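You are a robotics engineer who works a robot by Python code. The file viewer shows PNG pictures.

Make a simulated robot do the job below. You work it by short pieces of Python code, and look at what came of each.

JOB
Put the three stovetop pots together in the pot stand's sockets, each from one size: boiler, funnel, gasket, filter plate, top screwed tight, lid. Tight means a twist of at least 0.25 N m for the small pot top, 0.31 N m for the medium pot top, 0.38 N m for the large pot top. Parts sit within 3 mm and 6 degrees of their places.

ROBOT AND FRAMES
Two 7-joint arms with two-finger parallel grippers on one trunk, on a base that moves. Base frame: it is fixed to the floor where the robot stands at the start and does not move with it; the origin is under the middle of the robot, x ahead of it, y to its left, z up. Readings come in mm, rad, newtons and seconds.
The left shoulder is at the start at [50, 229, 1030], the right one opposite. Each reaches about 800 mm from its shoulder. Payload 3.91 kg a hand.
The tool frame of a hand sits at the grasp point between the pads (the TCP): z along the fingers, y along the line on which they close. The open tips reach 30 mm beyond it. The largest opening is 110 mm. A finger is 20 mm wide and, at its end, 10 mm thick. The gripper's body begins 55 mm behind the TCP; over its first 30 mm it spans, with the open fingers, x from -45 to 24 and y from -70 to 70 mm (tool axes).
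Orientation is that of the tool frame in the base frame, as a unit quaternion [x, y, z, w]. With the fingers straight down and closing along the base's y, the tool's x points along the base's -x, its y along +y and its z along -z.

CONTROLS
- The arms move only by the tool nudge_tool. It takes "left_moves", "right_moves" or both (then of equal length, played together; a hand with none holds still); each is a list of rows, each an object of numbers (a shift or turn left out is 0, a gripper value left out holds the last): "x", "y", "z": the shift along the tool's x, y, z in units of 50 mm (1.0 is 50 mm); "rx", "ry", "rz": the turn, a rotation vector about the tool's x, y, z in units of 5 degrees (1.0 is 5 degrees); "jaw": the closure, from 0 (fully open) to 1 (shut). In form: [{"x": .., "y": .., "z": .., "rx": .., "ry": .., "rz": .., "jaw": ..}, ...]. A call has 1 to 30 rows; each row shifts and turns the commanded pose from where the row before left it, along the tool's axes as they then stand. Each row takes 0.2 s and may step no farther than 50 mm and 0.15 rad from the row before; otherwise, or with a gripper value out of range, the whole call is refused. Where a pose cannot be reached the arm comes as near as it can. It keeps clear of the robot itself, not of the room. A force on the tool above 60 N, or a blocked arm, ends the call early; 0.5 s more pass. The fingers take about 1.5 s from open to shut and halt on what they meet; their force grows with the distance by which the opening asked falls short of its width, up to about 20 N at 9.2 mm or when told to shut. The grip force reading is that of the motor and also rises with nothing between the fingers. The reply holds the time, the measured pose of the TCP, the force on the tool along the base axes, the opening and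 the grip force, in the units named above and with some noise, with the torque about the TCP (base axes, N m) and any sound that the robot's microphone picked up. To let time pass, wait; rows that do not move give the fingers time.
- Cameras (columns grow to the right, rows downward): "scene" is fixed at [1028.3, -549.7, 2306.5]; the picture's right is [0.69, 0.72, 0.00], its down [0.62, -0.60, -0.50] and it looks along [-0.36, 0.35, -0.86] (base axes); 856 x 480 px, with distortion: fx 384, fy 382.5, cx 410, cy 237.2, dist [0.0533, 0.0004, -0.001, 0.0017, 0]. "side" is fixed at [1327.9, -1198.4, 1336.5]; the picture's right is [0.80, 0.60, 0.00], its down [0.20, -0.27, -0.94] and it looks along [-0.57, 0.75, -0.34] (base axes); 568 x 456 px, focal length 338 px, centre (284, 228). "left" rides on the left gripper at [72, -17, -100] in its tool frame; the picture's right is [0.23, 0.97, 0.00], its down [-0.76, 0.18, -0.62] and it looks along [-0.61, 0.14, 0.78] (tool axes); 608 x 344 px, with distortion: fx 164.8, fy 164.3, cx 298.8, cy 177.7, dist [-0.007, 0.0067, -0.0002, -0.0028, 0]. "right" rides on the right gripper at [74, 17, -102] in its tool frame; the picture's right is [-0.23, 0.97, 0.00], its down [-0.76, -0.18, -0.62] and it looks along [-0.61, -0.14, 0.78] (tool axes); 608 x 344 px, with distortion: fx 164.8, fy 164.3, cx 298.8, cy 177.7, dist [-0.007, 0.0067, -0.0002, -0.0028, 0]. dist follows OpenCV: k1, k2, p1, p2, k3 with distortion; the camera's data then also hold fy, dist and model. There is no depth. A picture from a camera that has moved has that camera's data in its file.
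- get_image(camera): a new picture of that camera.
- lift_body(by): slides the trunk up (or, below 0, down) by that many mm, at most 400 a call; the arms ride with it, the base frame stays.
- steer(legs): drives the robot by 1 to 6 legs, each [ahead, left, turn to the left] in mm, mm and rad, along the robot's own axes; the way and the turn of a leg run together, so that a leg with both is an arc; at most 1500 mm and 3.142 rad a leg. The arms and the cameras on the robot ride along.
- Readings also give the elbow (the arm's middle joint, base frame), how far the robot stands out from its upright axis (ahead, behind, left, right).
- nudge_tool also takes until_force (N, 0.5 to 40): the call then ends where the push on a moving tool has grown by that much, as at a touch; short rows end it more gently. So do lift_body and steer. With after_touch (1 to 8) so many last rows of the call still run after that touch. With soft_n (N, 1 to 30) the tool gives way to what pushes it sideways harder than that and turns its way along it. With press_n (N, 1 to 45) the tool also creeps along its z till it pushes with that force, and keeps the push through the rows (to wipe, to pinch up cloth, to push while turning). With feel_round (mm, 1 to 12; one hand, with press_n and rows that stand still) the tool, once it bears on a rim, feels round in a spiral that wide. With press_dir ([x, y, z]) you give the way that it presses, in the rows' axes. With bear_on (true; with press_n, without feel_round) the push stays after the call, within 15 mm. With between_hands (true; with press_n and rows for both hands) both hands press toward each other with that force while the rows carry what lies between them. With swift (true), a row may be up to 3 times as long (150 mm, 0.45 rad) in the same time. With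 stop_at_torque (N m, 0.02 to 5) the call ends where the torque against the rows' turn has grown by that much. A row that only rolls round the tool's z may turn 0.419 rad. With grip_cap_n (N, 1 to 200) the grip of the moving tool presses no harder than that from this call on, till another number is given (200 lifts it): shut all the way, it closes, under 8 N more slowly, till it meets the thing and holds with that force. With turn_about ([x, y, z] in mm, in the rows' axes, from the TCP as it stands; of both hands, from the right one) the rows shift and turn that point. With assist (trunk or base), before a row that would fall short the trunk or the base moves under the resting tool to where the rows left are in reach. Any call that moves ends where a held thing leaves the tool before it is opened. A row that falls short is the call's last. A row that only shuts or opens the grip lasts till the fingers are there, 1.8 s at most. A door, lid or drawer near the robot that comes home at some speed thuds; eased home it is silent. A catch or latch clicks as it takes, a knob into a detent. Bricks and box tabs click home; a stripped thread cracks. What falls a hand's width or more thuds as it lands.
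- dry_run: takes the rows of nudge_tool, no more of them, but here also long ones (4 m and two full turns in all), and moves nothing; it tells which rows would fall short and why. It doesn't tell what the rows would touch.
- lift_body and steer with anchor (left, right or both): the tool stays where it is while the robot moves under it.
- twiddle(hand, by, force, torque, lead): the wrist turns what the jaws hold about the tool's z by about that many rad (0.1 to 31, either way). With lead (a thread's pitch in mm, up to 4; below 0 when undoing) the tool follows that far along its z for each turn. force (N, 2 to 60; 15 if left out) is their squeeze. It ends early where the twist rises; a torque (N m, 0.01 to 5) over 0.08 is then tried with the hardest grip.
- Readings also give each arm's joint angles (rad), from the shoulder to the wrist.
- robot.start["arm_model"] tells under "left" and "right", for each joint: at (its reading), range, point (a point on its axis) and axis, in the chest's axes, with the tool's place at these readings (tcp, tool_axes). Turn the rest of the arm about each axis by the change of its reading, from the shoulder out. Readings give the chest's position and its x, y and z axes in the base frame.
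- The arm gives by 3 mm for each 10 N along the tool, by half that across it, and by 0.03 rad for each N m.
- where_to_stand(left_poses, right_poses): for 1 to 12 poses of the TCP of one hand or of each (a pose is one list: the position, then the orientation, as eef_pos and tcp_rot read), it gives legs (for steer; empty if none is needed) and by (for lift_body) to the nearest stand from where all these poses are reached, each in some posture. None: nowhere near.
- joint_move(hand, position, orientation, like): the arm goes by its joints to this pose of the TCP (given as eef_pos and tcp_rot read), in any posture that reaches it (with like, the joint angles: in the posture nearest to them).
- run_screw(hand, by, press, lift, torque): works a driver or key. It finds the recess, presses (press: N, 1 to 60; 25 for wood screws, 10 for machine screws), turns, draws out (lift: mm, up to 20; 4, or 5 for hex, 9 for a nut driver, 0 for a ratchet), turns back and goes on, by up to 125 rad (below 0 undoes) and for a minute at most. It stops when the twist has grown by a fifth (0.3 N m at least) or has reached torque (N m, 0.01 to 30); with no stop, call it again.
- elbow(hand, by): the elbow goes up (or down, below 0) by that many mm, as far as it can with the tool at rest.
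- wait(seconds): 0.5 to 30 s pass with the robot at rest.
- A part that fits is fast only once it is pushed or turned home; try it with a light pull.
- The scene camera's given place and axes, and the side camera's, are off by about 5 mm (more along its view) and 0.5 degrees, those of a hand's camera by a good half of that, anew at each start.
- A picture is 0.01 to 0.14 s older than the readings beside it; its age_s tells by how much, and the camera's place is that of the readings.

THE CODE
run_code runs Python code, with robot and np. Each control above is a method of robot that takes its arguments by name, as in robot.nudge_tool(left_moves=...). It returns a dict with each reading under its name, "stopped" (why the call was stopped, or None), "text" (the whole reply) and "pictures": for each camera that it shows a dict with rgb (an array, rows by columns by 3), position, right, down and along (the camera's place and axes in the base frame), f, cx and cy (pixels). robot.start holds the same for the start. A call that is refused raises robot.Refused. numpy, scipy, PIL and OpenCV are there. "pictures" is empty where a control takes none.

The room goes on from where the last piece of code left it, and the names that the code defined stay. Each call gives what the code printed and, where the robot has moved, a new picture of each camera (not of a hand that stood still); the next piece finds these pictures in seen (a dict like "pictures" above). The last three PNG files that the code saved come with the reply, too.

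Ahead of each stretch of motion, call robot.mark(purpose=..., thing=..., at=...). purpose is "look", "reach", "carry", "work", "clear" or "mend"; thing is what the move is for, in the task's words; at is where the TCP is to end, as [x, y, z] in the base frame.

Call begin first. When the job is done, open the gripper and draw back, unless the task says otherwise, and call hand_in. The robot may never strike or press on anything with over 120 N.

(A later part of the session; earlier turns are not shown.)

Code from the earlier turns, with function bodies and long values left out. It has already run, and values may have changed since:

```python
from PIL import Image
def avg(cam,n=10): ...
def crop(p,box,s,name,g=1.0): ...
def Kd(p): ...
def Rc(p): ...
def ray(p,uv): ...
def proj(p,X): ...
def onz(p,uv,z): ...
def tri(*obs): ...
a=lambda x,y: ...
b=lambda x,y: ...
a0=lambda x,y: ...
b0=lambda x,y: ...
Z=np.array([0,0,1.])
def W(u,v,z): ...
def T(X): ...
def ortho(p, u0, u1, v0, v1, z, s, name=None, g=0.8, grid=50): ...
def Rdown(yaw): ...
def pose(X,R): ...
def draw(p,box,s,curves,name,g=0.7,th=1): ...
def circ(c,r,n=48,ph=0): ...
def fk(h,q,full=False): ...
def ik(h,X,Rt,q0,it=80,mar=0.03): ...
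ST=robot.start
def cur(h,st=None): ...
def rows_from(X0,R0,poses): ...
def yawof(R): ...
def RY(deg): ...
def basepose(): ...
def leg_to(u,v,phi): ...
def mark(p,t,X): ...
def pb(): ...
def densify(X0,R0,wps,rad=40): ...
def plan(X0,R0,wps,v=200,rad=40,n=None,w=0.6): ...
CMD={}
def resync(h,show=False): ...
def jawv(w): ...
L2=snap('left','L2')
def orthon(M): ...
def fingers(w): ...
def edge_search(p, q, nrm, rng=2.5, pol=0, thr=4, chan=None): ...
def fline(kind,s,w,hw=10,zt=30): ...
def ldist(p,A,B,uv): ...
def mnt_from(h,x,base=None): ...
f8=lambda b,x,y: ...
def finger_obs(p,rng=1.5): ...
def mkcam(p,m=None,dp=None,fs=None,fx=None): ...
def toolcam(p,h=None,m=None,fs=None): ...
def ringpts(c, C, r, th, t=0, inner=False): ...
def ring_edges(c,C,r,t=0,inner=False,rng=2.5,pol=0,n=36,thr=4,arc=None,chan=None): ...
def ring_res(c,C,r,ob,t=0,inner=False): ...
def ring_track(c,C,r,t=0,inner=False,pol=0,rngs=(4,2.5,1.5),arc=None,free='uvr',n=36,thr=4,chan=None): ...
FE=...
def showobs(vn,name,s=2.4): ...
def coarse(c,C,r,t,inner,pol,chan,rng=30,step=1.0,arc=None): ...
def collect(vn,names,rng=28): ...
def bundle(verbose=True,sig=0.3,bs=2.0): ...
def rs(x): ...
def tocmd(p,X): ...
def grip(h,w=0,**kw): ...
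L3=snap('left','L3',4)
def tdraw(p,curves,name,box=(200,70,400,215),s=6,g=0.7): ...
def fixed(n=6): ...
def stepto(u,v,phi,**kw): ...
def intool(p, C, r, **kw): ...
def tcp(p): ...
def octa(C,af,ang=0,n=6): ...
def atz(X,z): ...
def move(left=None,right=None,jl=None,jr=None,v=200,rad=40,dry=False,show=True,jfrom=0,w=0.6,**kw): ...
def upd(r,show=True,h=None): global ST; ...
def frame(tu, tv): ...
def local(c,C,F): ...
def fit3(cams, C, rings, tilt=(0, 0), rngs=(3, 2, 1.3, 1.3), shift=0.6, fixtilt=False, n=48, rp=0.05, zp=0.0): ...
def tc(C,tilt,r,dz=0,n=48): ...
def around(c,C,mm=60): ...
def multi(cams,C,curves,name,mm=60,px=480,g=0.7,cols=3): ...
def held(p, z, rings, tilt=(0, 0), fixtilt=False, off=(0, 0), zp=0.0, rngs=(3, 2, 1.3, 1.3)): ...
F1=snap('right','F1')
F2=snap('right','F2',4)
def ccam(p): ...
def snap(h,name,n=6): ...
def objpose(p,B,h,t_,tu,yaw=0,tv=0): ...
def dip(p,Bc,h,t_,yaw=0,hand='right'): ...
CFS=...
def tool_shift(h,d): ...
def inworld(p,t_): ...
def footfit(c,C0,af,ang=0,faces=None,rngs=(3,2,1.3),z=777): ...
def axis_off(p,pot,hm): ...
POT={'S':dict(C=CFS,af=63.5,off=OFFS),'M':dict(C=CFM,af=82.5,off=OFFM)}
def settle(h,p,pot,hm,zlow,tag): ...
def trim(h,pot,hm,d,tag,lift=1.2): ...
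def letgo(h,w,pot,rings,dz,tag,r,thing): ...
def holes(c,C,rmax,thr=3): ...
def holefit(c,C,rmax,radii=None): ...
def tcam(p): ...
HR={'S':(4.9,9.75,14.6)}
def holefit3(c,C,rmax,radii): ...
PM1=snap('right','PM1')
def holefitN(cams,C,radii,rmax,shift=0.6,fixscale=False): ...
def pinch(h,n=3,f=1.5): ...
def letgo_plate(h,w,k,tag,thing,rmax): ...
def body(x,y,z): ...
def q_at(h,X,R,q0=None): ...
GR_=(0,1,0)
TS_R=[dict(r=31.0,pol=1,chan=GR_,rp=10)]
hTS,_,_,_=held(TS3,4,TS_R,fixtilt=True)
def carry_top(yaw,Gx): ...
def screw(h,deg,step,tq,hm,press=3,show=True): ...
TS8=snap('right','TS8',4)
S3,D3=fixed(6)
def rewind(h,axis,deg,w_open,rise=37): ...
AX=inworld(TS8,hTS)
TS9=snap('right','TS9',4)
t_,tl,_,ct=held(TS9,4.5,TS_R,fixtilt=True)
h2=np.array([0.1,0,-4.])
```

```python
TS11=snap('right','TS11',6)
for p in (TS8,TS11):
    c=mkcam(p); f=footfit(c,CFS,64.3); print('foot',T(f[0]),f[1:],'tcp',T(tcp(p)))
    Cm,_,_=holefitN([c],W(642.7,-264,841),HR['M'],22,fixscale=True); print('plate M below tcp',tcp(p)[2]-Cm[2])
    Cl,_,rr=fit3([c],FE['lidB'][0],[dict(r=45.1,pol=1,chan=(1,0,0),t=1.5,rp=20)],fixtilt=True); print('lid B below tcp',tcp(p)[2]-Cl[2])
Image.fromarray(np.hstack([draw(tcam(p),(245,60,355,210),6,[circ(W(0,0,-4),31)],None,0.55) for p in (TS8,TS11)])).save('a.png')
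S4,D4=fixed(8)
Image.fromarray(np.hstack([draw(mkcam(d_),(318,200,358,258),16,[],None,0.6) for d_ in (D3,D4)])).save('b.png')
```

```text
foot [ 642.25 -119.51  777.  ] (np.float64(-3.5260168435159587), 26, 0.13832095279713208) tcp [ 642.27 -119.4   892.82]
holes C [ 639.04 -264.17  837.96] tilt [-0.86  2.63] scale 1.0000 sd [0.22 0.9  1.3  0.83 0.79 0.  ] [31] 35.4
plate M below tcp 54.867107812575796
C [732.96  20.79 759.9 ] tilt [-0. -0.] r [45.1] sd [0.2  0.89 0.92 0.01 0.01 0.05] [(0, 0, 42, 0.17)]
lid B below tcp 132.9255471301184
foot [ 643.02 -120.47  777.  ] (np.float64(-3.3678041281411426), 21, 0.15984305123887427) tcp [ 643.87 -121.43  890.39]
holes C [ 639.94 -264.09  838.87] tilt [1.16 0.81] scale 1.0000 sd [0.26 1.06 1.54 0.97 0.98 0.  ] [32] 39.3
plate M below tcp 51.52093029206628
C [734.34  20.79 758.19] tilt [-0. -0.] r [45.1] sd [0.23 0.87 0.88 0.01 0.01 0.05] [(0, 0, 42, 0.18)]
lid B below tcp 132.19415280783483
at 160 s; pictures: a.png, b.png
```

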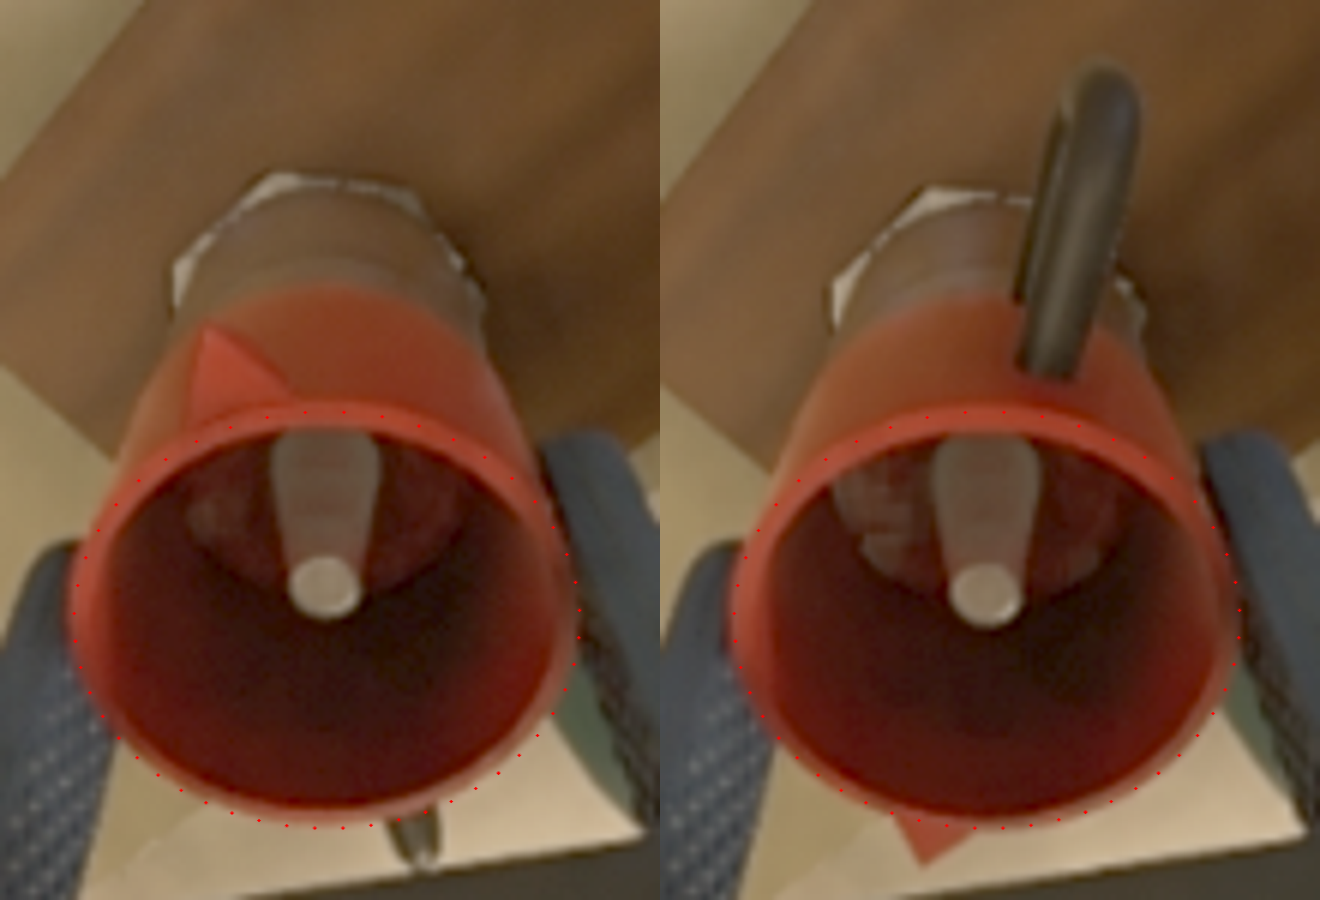

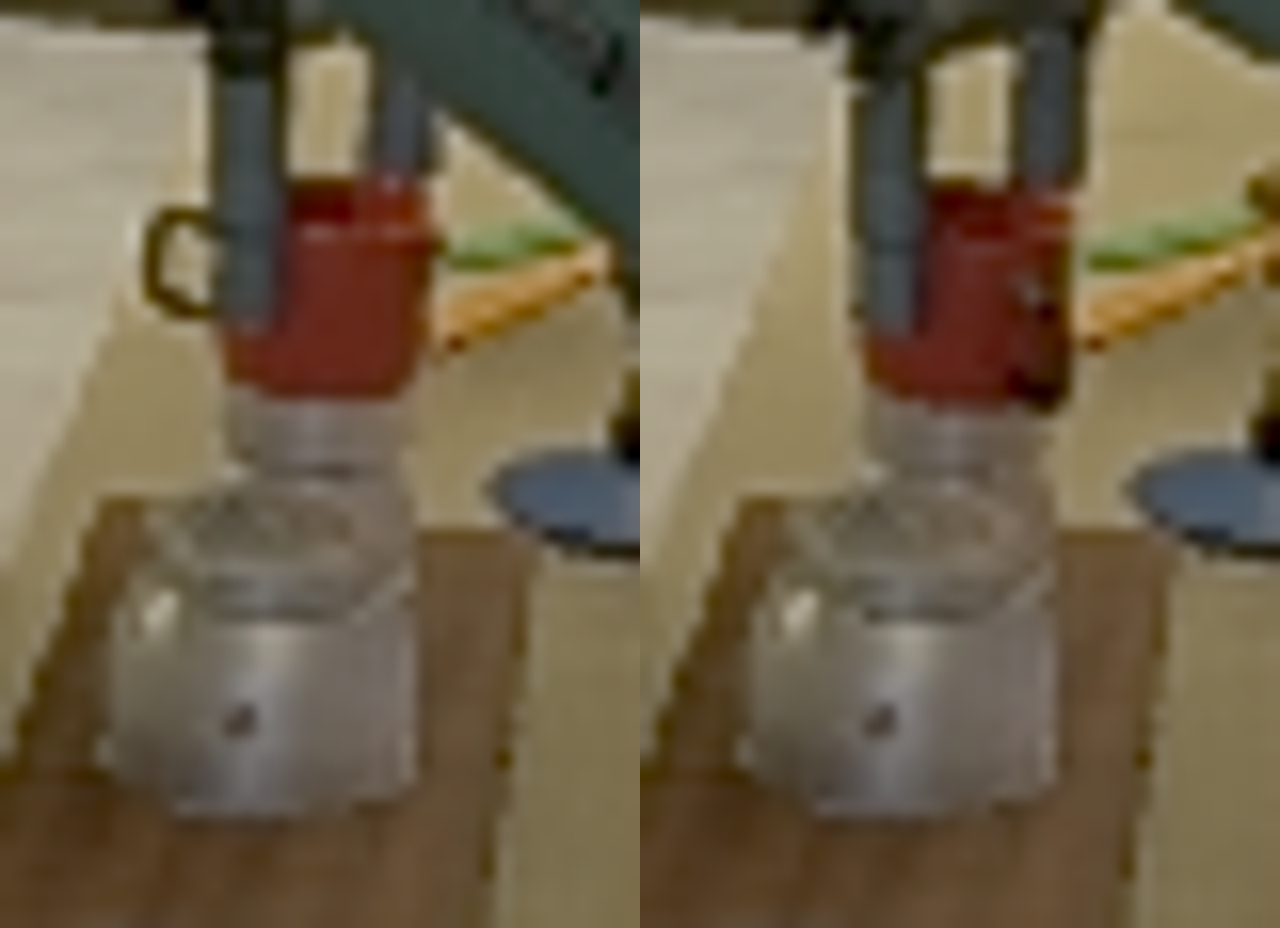

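```python
def regrip(h,r,rings,tag,z=4.5):
    q=snap(h,tag,4); t_,tl,_,ct=held(q,z,rings,fixtilt=True)
    assert np.hypot(*t_[:2])<3
    rows=([{'y':float(t_[1]+0.2)/50,'x':0.}] if abs(t_[1]+0.2)>0.5 else [])+[{'jaw':1.0}]
    upd(robot.nudge_tool(**{h+'_moves':rows}),True,h); CMD[h]=cur(h); return np.array([t_[0],0,t_[2]])
AX=W(642.9,-121,0); CMD['right']=(cur('right')[0],cur('right')[1])
rewind('right',AX,327,78)
h2=regrip('right',31,TS_R,'TS12')
r=screw('right',165,6,0.12,h2)
if not r['stopped']: r=screw('right',162,6,0.12,h2)
print('elbow',T(ST['right_elbow']))
```

```text
t=161.1 stop=None
 right uvz=[ 642.62 -121.21  888.8 ] yaw=148.3 tilt=[ 0.1  -0.31] F=[ 0.65 -0.5   0.2 ] M=[ 0.02 -0.03  0.02] open=77.3 grip=0.0 q=[ 1.    0.41 -1.31  2.23 -1.98  1.89  2.78]
 stops so far: 1
every row is in reach
t=165.8 stop=None
 right uvz=[ 643.99 -120.83  889.5 ] yaw=115.2 tilt=[-0.    0.32] F=[ 1.17 -0.07 -0.2 ] M=[0.   0.   0.03] open=77.3 grip=0.0 q=[ 1.46  0.44 -1.72  2.23 -1.78  1.47 -2.8 ]
 stops so far: 1
elbow [ 837.24 -348.65 1110.2 ]
C [ 1.47  1.14 -5.32] tilt [-0.  0.] r [31.] sd [0.33 0.12 0.43 0.01 0.01 0.1 ] [(0, 0, 31, 0.14)]
t=167.0 stop=None
 right uvz=[ 643.18 -120.69  889.7 ] yaw=115.1 tilt=[-0.    0.32] F=[ 0.01 -0.98  0.8 ] M=[ 0.04 -0.03 -0.02] open=61.2 grip=20.0 q=[ 1.46  0.44 -1.72  2.24 -1.78  1.47 -2.79]
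 stops so far: 1
t=173.1 stop=None
 right uvz=[ 642.37 -119.79  889.1 ] yaw=-49.7 tilt=[0. 0.] F=[-0.12 -2.78  4.1 ] M=[-0.23  0.22  0.05] open=61.2 grip=20.1 q=[ 1.21  0.44 -1.5   2.23 -1.88  1.7   0.02]
 stops so far: 1
  turned 164.8 (wrist 161.4), sank 0.6
t=174.7 stop=stopped in row 6 (right hand): the torque grew by the amount asked; the commanded pose is now the measured one
 right uvz=[ 641.36 -119.35  886.8 ] yaw=-74.3 tilt=[-0.13  0.5 ] F=[ 0.53  0.97 -0.5 ] M=[0.09 0.   0.01] open=60.9 grip=18.7 q=[ 1.16  0.44 -1.46  2.23 -1.91  1.73  0.44]
 stops so far: 1
  turned 24.5 (wrist 23.7), sank 2.3
elbow [ 823.16 -358.65 1032.5 ]
at 175 s; pictures: scene, right, side
```

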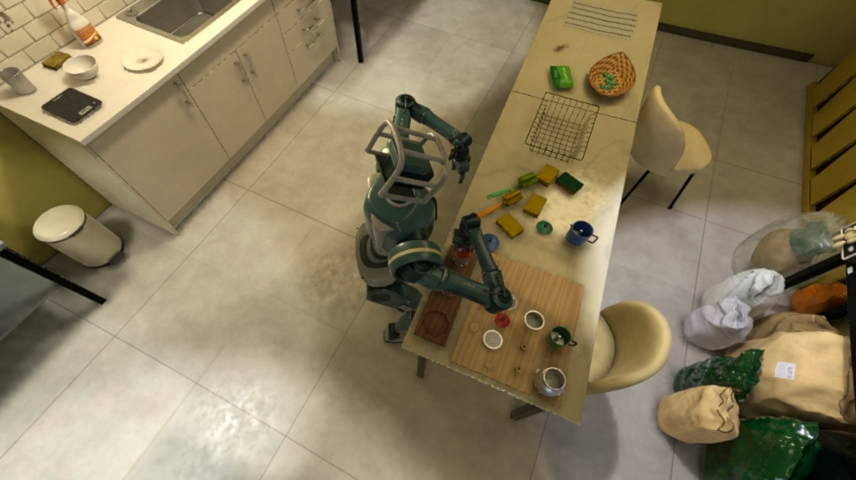

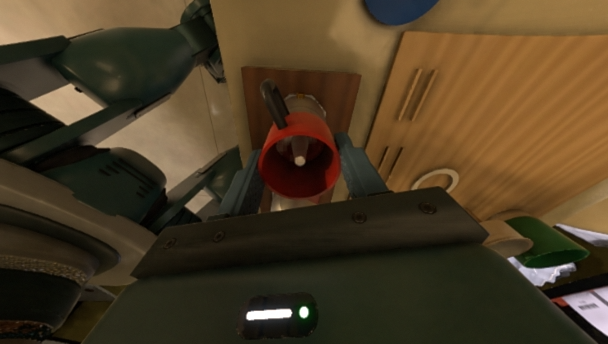

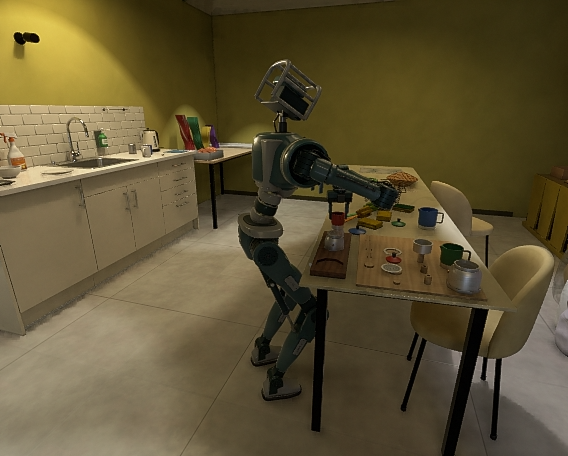

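```python
TS13=snap('right','TS13',4)
r=screw('right',24,0.8,0.38,h2,press=2)
TS14=snap('right','TS14',4)
for p in (TS13,TS14):
    c=mkcam(p); f=footfit(c,CFS,64.3,ang=-4); print('foot',T(f[0]),f[1:],'tcp',T(tcp(p)))
Image.fromarray(np.hstack([draw(tcam(p),(245,60,355,210),6,[circ(W(0,0,-4),31)],None,0.55) for p in (TS13,TS14)])).save('a.png')
```

```text
t=177.5 stop=stopped in row 10 (right hand): the torque grew by the amount asked; the commanded pose is now the measured one
 right uvz=[ 642.49 -119.52  888.9 ] yaw=-81.1 tilt=[-0.01  0.57] F=[ 0.31 -0.79  0.5 ] M=[ 0.03 -0.   -0.01] open=60.8 grip=18.9 q=[ 1.15  0.44 -1.45  2.23 -1.92  1.75  0.55]
 stops so far: 1
  turned 6.8 (wrist 6.4), sank -2.1
foot [ 642.25 -120.38  777.  ] (np.float64(1.6490848223124215), 22, 0.18266702946919935) tcp [ 642.02 -118.08  888.75]
foot [ 642.51 -120.66  777.  ] (np.float64(-0.12537251748367462), 21, 0.10722334212765794) tcp [ 642.29 -118.54  889.21]
at 178 s; pictures: scene, right, side, a.png
```

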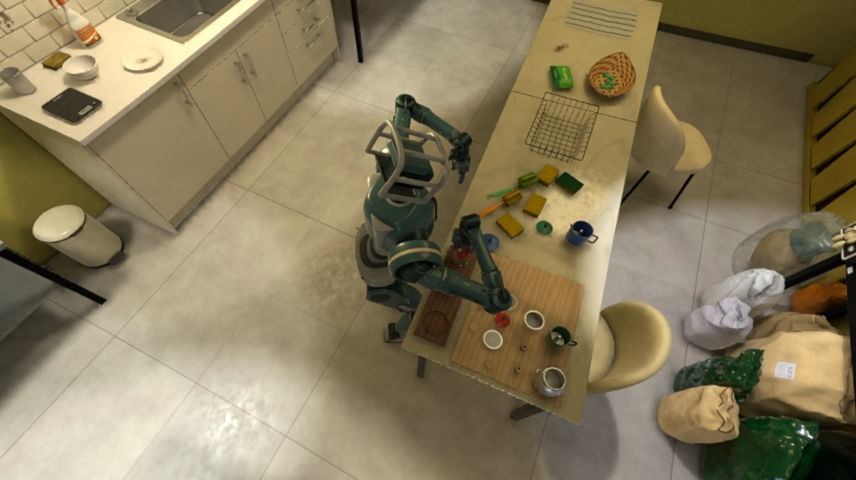

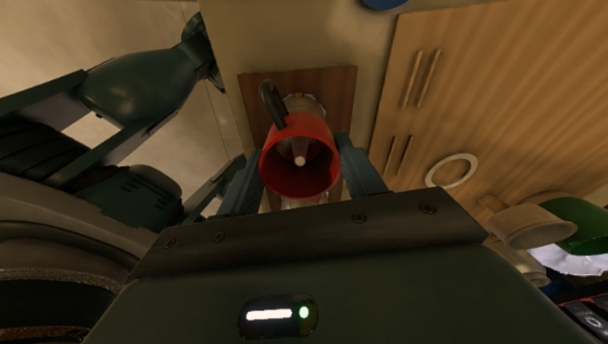

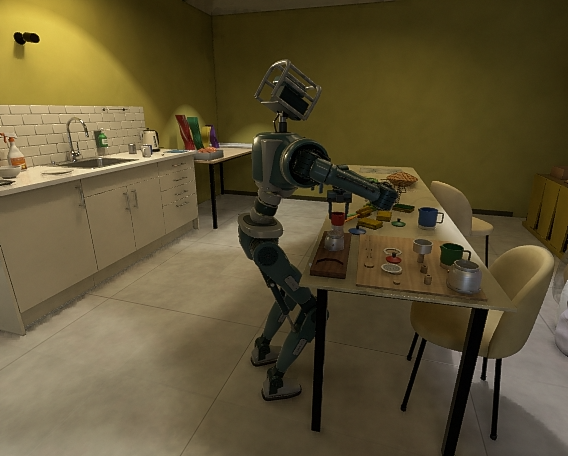

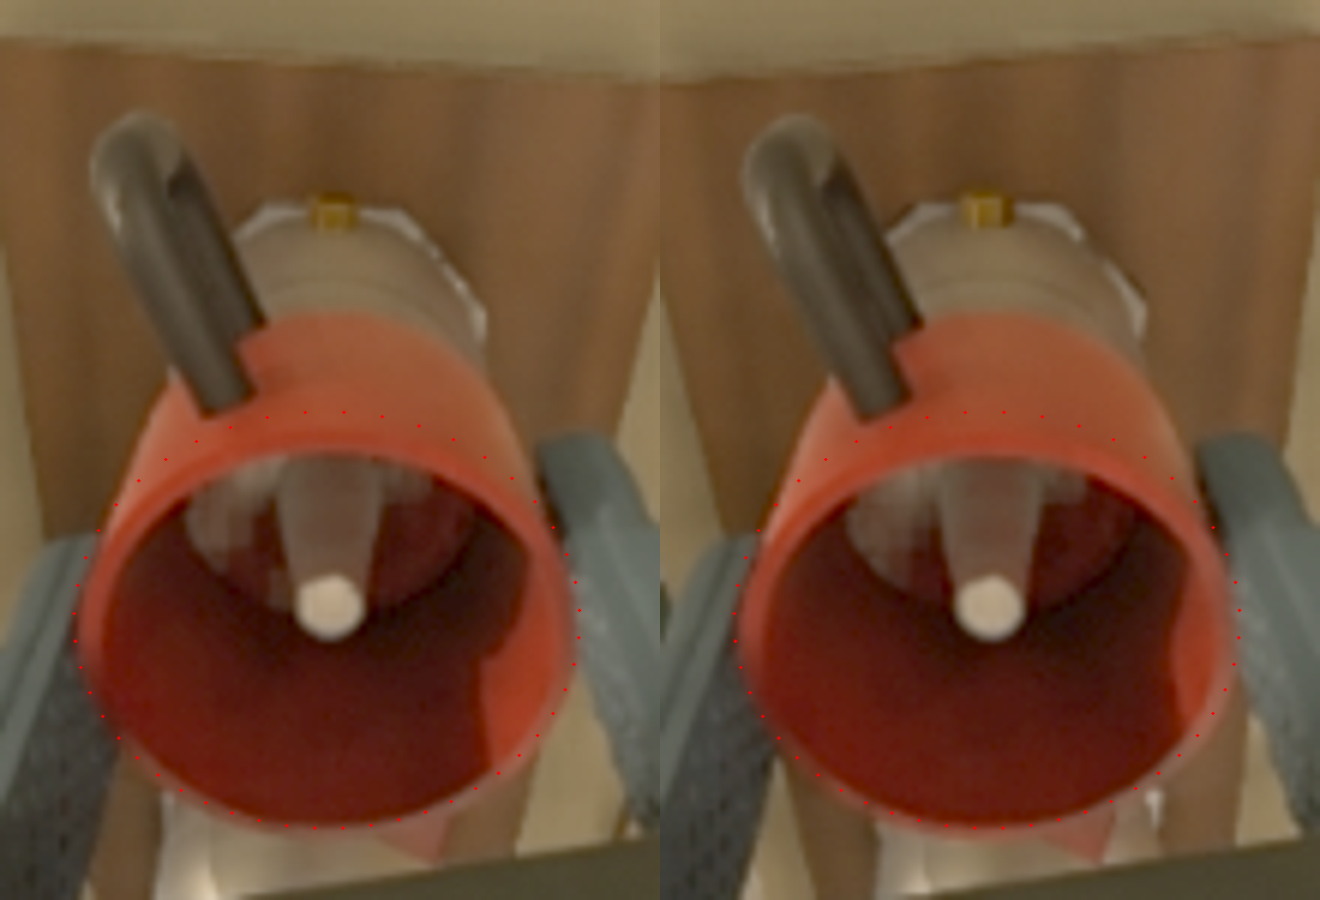

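```python
mark('clear','small pot top',CMD['right'][0]+45*Z)
grip('right',76)
TS15=snap('right','TS15',5); CTS,tl,_=fit3([mkcam(TS15)],inworld(TS15,[1.5,0,-5]),TS_R)
X,R=CMD['right']; G=W(886.3,-318,846)
mark('reach','small lid',G)
move(right=[(X+52*Z,R,18),(W(790,-215,930),RY(-70),70),(G+25*Z,RY(-60),22),(G,RY(-60))],jr=36,jfrom=3,v=200)
LR1=snap('right','LR1'); c=mkcam(LR1)
CLR,tl,rr=fit3([c,mkcam(PM1),mkcam(F1),mkcam(L2)],FE['lidR'][0],[dict(r=31,pol=1,chan=GR_,t=1.5)])
multi([c,mkcam(PM1),mkcam(F2),mkcam(L3)],CLR+10*Z,[tc(CLR,tl,rr[0]),tc(CLR,tl,8,29),tc(CLR,tl,6,11)],'a.png',45,600,cols=2)
```

```text
t=178.3 stop=None
 right uvz=[ 642.49 -119.52  888.9 ] yaw=-81.1 tilt=[-0.01  0.57] F=[0.38 0.38 0.5 ] M=[0.02 0.05 0.01] open=75.7 grip=0.1 q=[ 1.15  0.44 -1.45  2.23 -1.92  1.75  0.55]
 stops so far: 1
C [ 642.73 -121.66  881.65] tilt [6.03 2.51] r [31.] sd [0.22 0.52 0.85 0.96 1.27 0.1 ] [(0, 0, 24, 0.2)]
t=181.3 stop=None
 right uvz=[ 884.23 -316.79  844.  ] yaw=-60.0 tilt=[0. 0.] F=[-0.03 -0.31  0.3 ] M=[-0.    0.02  0.01] open=35.5 grip=0.1 q=[ 1.16  1.25 -1.46  1.94 -1.8   1.35 -0.84]
 stops so far: 1
  err right [-2.07  1.21 -2.  ]
C [ 885.66 -317.84  766.82] tilt [-1.49 -0.33] r [31.14] sd [0.2  0.19 0.48 0.39 0.32 0.09] [(0, 0, 42, 0.24), (1, 0, 22, 0.12), (2, 0, 44, 0.17), (3, 0, 40, 0.22)]
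at 181 s; pictures: scene, right, side, a.png
```

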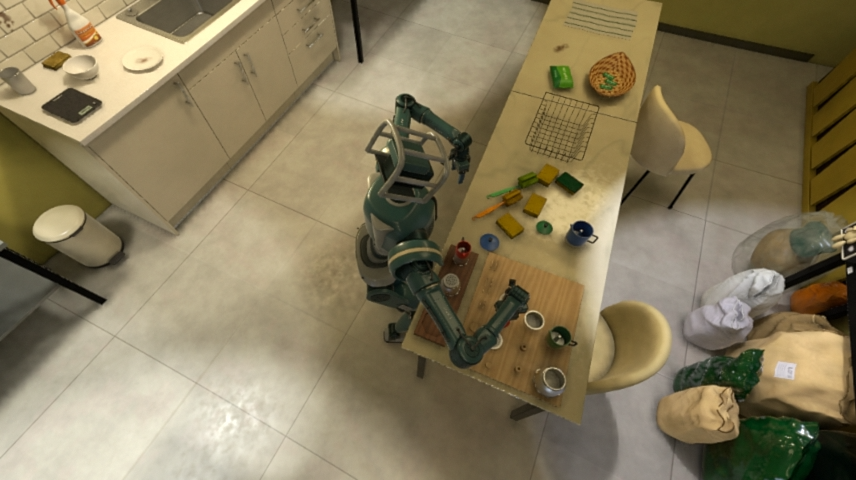

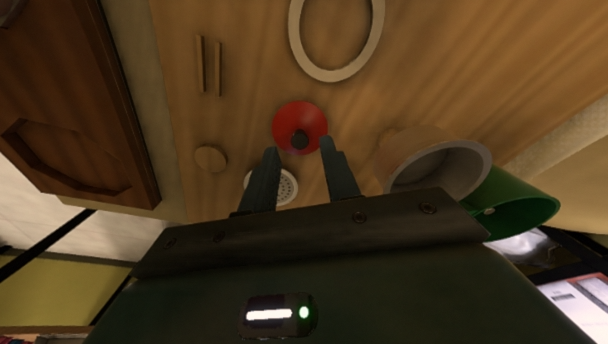

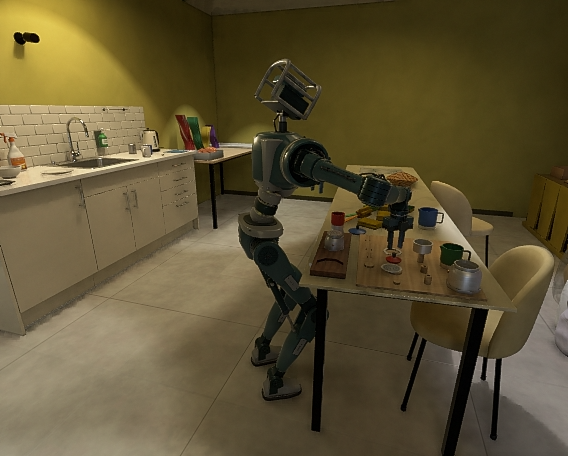

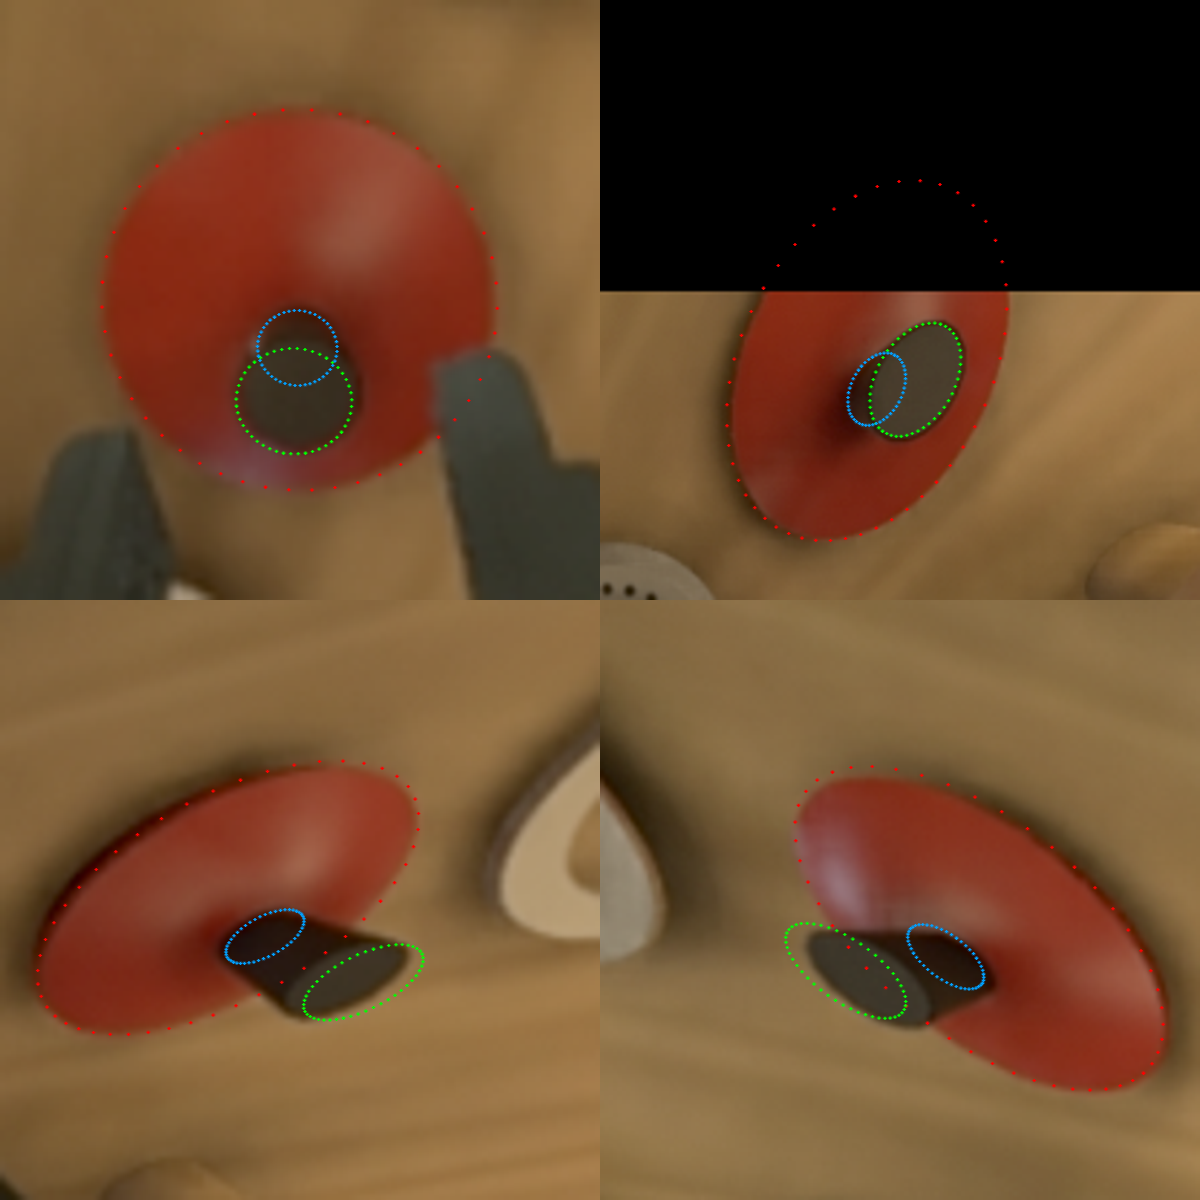

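```python
LID_S=[dict(r=31.1,pol=1,chan=GR_,t=1.5,rp=8)]
CLR,tl,rr=fit3([c,mkcam(PM1),mkcam(F1),mkcam(L2)],FE['lidR'][0],[dict(r=31,pol=1,chan=GR_,t=1.5)],fixtilt=True)
CK,_,rk=fit3([c,mkcam(PM1),mkcam(F2)],CLR+27*Z,[dict(r=8.3,pol=1,chan=(1,0,0),arc=(-150,30),views=[0]),dict(r=8.3,pol=0,views=[1,2])],fixtilt=True,n=24)
G=tocmd(LR1,atz(CLR,793.5+18)); mark('reach','small lid',G)
move(right=[(G+18*Z,RY(-60),8),(G,RY(-60))],jr=28,v=70)
LR2=snap('right','LR2',3); t_,_,_,ct=held(LR2,45,LID_S,fixtilt=True)
assert np.hypot(*t_[:2])<3
grip('right',0)
LR3=snap('right','LR3',4); t_,tl,_,ct=held(LR3,45,LID_S)
multi([ct],W(0,0,-40),[tc(W(*t_),tl,31.1)],'a.png',50,600,0.6)
```

```text
C [ 885.85 -317.8   766.74] tilt [-0. -0.] r [31.19] sd [0.19 0.19 0.48 0.01 0.01 0.1 ] [(0, 0, 42, 0.17), (1, 0, 19, 0.08), (2, 0, 46, 0.38), (3, 0, 40, 0.29)]
C [ 885.66 -317.76  793.64] tilt [0. 0.] r [8.87 8.74] sd [0.25 0.22 0.51 0.01 0.01 0.21 0.08] [(0, 0, 24, 0.11), (1, 1, 23, 0.23), (2, 1, 24, 0.14)]
t=182.5 stop=None
 right uvz=[ 886.72 -319.08  812.2 ] yaw=-60.0 tilt=[0. 0.] F=[-0.28 -0.64 -0.1 ] M=[-0.   -0.01 -0.02] open=27.7 grip=0.0 q=[ 1.1   1.22 -1.49  1.89 -1.85  1.28 -0.85]
 stops so far: 1
  err right [-0.59  0.17  0.02]
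C [ -0.7    0.24 -44.97] tilt [-0.  0.] r [31.1] sd [0.35 0.14 0.75 0.01 0.01 0.12] [(0, 0, 35, 0.16)]
t=183.0 stop=None
 right uvz=[ 886.81 -319.12  812.1 ] yaw=-60.0 tilt=[0. 0.] F=[ 0.3  -0.57  0.5 ] M=[-0.02  0.01  0.01] open=16.6 grip=20.5 q=[ 1.09  1.22 -1.49  1.89 -1.85  1.28 -0.85]
 stops so far: 1
C [ -0.7   -0.14 -45.72] tilt [-1.73  1.61] r [31.1] sd [0.37 0.17 0.85 1.14 1.46 0.12] [(0, 0, 35, 0.13)]
at 183 s; pictures: scene, right, side, a.png
```

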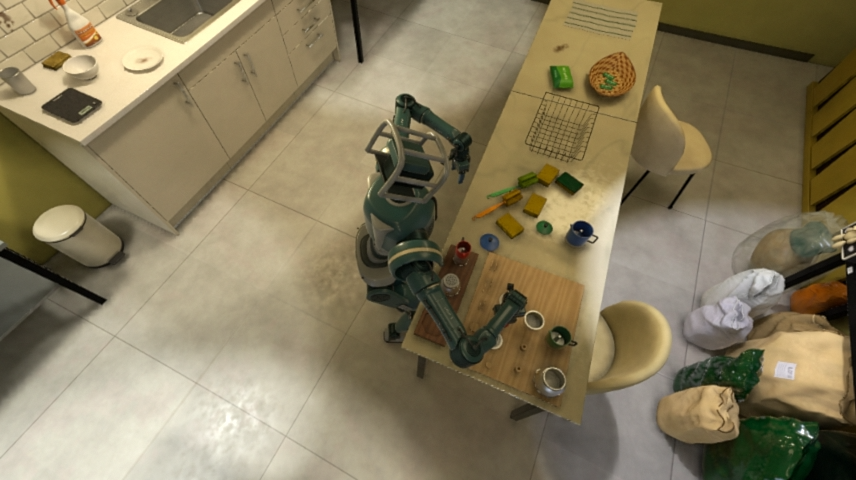

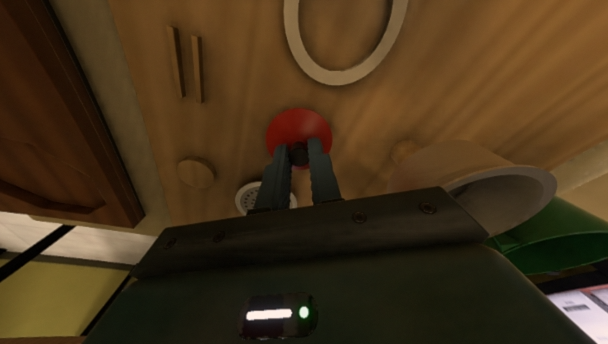

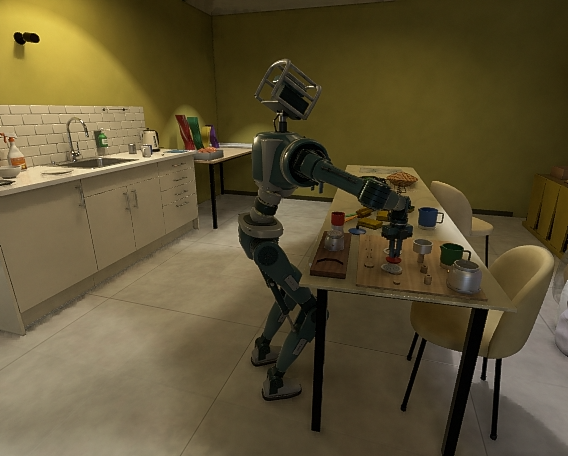

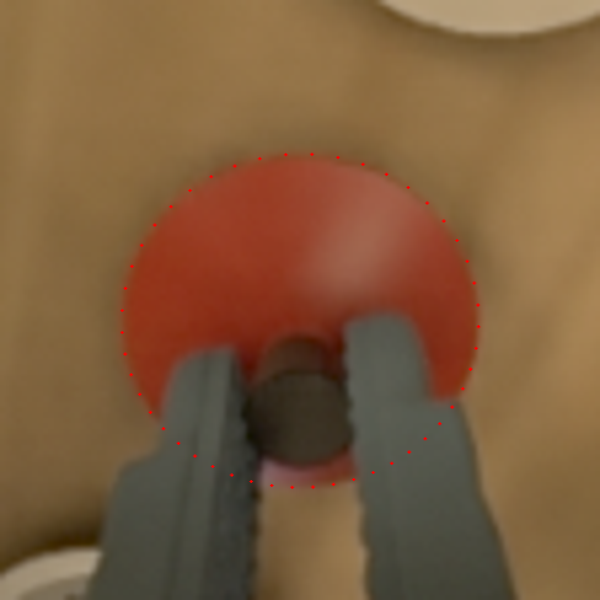

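```python
X,R=CMD['right']; G=W(643,-121,958)
mark('carry','small lid',W(643,-121,929))
move(right=[(X+W(-15,12,110),R,70),(W(700,-160,972),RY(0),50),(G+6*Z,RY(10),8),(G,RY(10))],v=200)
LR4=snap('right','LR4'); c=mkcam(LR4); t_,tl,_,ct=held(LR4,45,LID_S)
f=footfit(c,CFS,64.3,ang=-2); print(T(f[0]),f[1:]); P_=inworld(LR4,t_); print('lid',T(P_))
A_=atz(f[0]+W(0.3,0.1,0),882)
multi([c],A_-10*Z,[octa(f[0],64.3,f[1]),circ(A_,31),circ(A_,29),tc(P_,tl,31.1)],'a.png',55,1000,0.55)
```

```text
t=186.6 stop=None
 right uvz=[ 640.43 -122.98  957.4 ] yaw=10.2 tilt=[0.01 0.11] F=[ 0.23 -0.21 -0.5 ] M=[-0.01 -0.02 -0.05] open=16.6 grip=19.5 q=[ 1.42  0.43 -1.44  2.26 -1.64  1.71 -0.96]
 stops so far: 1
  err right [-2.57 -1.98 -0.6 ]
C [  0.05  -0.27 -45.34] tilt [1.22 1.04] r [31.1] sd [0.44 0.33 0.97 1.06 2.04 0.12] [(0, 0, 24, 0.15)]
[ 641.78 -122.28  777.  ] (np.float64(-1.064853765336264), 27, 0.1544544625788446)
lid [ 640.7  -122.57  913.39]
at 187 s; pictures: scene, right, side, a.png
```

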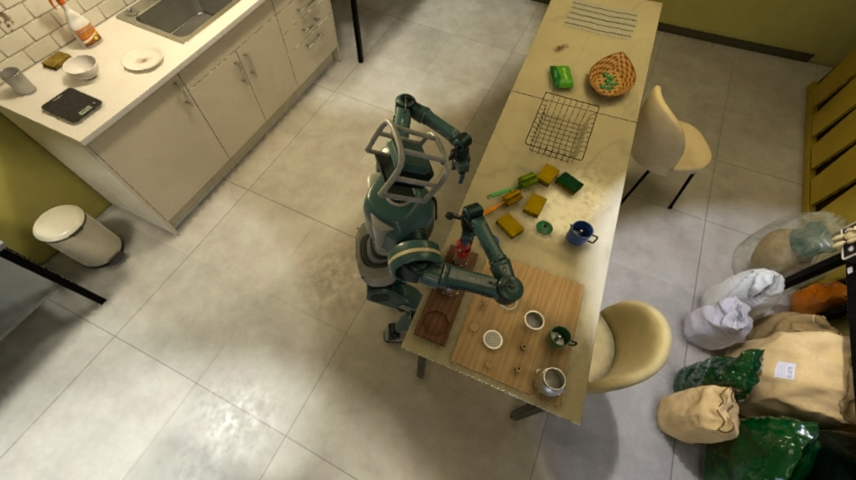

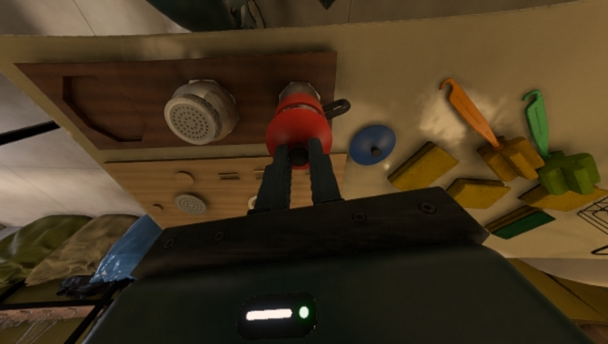

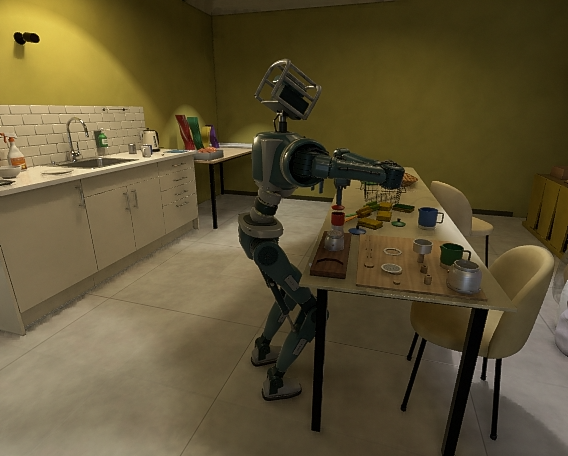

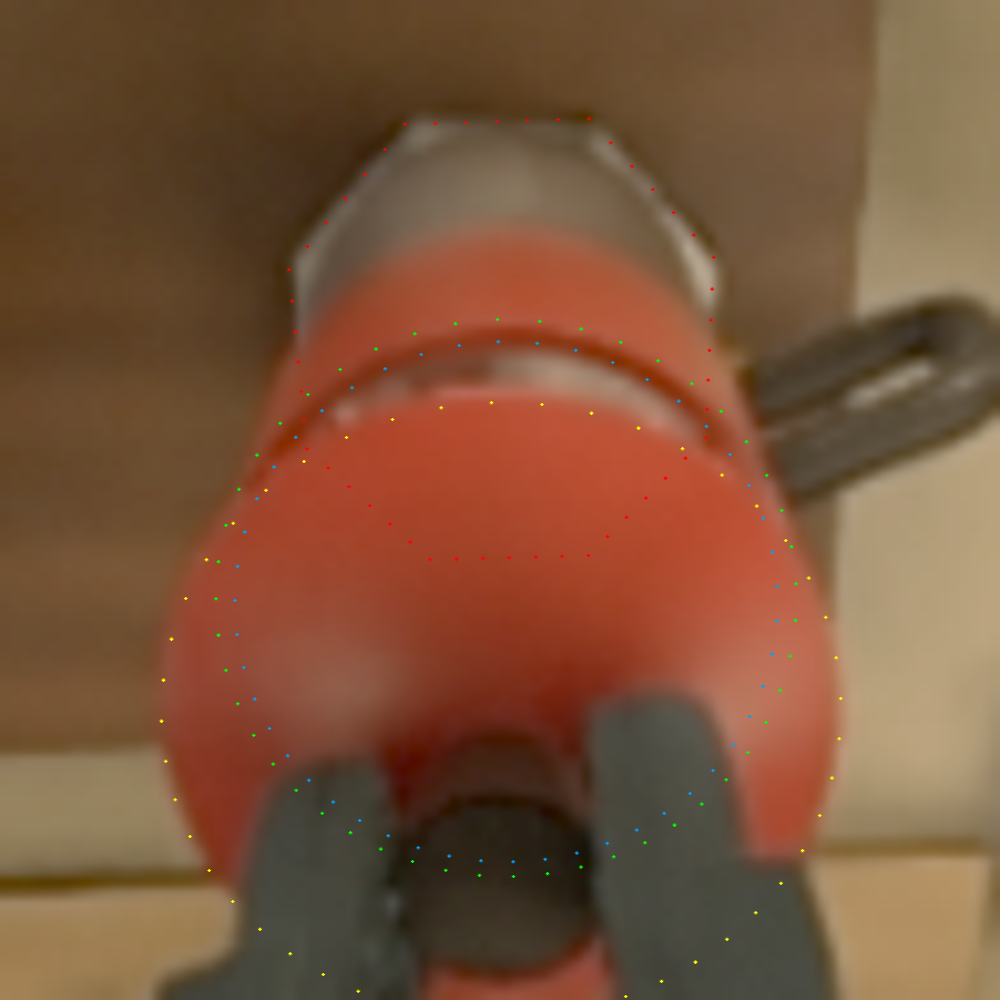

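```python
hl=np.array([-0.7,-0.15,-45.3]); POT['S3']=dict(C=CFS,af=64.3,off=W(0.55,0.1,106))
def lower(h,p,pot,hm,zlow,depth,tag,force=3):
    d,f=axis_off(p,pot,hm); print('off',T(d),f[1:]); R=CMD[h][1]
    G=atz(CMD[h][0]+d,zlow-(tcp(p)[2]-CMD[h][0][2]))
    move(**{h:[(G+4*Z,R,2.5),(G,R)]},v=35,show=False)
    q=snap(h,tag+'a',5); d,f=axis_off(q,pot,hm); print('off',T(d),f[1:]); assert np.hypot(*d[:2])<2.5
    G=CMD[h][0]+atz(d,0)*0.8
    move(**{h:[(G-2*Z,R,0.7),(G-depth*Z,R)]},v=14,until_force=force)
    q=snap(h,tag+'b',5); d,f=axis_off(q,pot,hm); print('off',T(d),f[1:]); return q
q=lower('right',LR4,POT['S3'],hl,940,16,'LR5')
t_,tl,_,ct=held(q,45,LID_S)
multi([ct],W(0,0,-50),[tc(W(*hl),(0,0),31.1)],'a.png',50,800,0.55)
S5,D5=fixed(6); crop(D5,(318,190,358,250),14,'b.png',0.6)
```

```text
off [  2.4    0.41 -30.43] (np.float64(-3.2303549460963956), 27, 0.15801934244534038)
off [ -0.64  -1.61 -10.6 ] (np.float64(-3.2028459660076516), 25, 0.12429921510505296)
t=189.5 stop=stopped in row 6 (right hand): the force on the tool changed by as much as was asked; the commanded pose now lies on the row's line, as far along as the tool got
 right uvz=[ 644.11 -120.55  929.  ] yaw=10.2 tilt=[0.01 0.11] F=[ 0.01  0.76 -0.8 ] M=[ 0.04  0.02 -0.01] open=16.6 grip=19.9 q=[ 1.37  0.45 -1.5   2.25 -1.72  1.67 -0.98]
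 stops so far: 1
  cmd [ 644.89 -121.88  928.98]
off [-0.14  0.52 -2.03] (np.float64(-3.220961927241666), 24, 0.12000392006117276)
C [ -5.08  -0.13 -36.14] tilt [ 4.28 -3.98] r [31.1] sd [1.13 0.96 1.95 1.5  3.85 0.12] [(0, 0, 17, 0.13)]
at 189 s; pictures: scene, right, side, a.png, b.png
```

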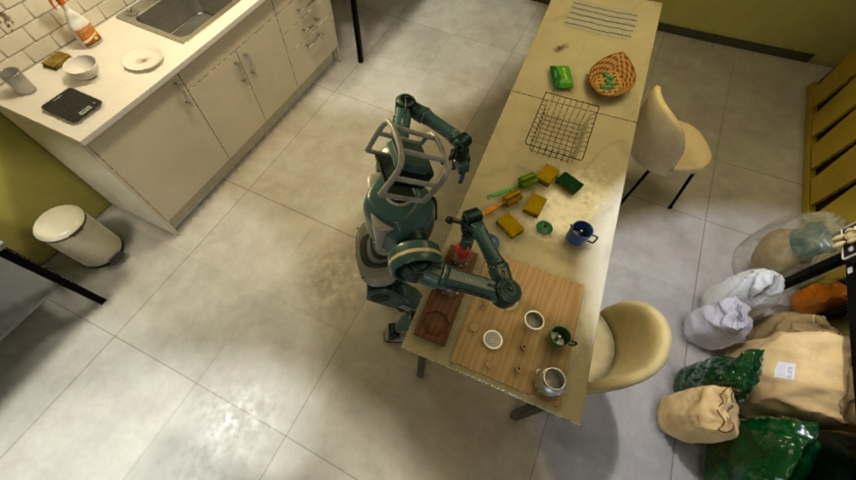

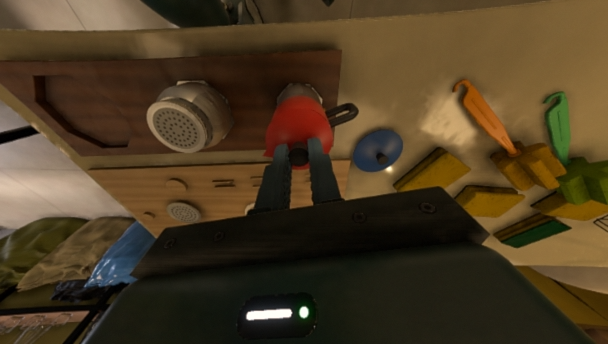

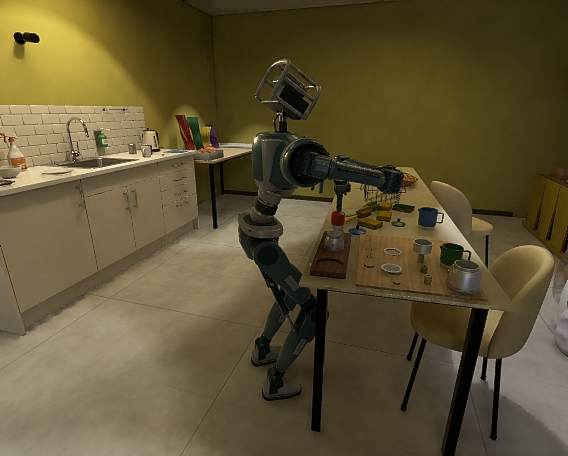

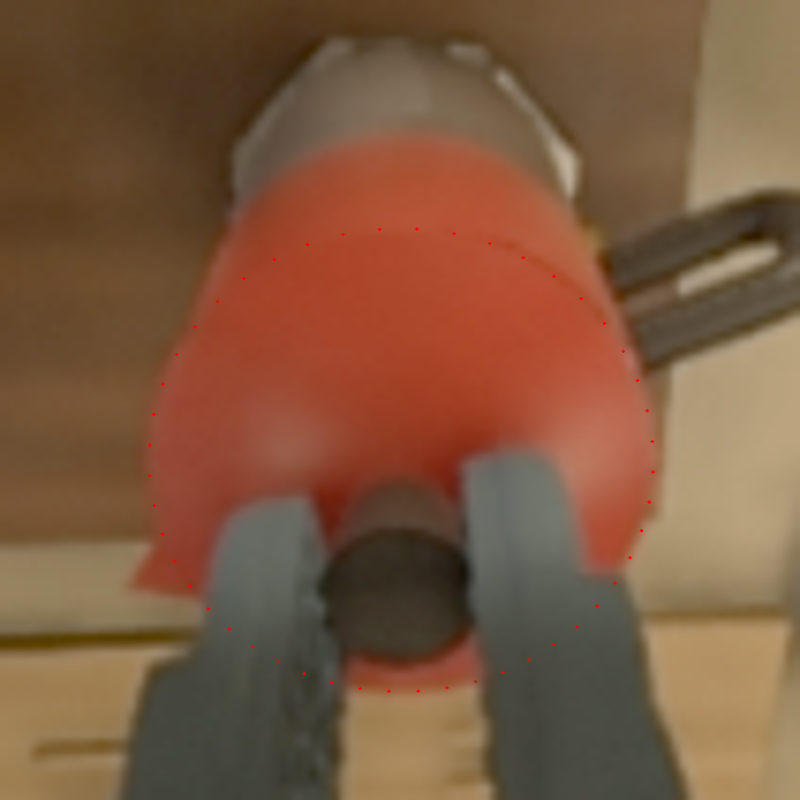

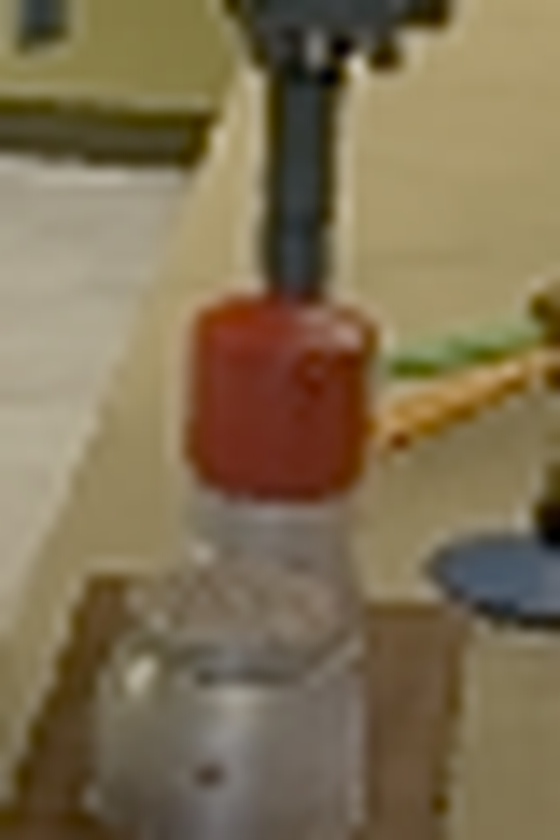

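```python
X,R=cur('right'); mark('work','lid of the small pot',X)
upd(robot.nudge_tool(right_moves=[{'z':0}]*6,press_n=8),True,'right')
CMD['right']=cur('right')
p=snap('right','lidS_pressed',4); Image.fromarray(p['rgb']).resize((1216,688)).save('a.png')
```

```text
t=190.8 stop=None
 right uvz=[ 644.15 -120.46  928.9 ] yaw=10.2 tilt=[0.01 0.11] F=[ 0.37 -0.16  8.3 ] M=[-0.03 -0.03  0.02] open=16.6 grip=19.5 q=[ 1.37  0.45 -1.5   2.25 -1.73  1.67 -0.98]
 stops so far: 1
at 191 s; pictures: scene, side, a.png
```

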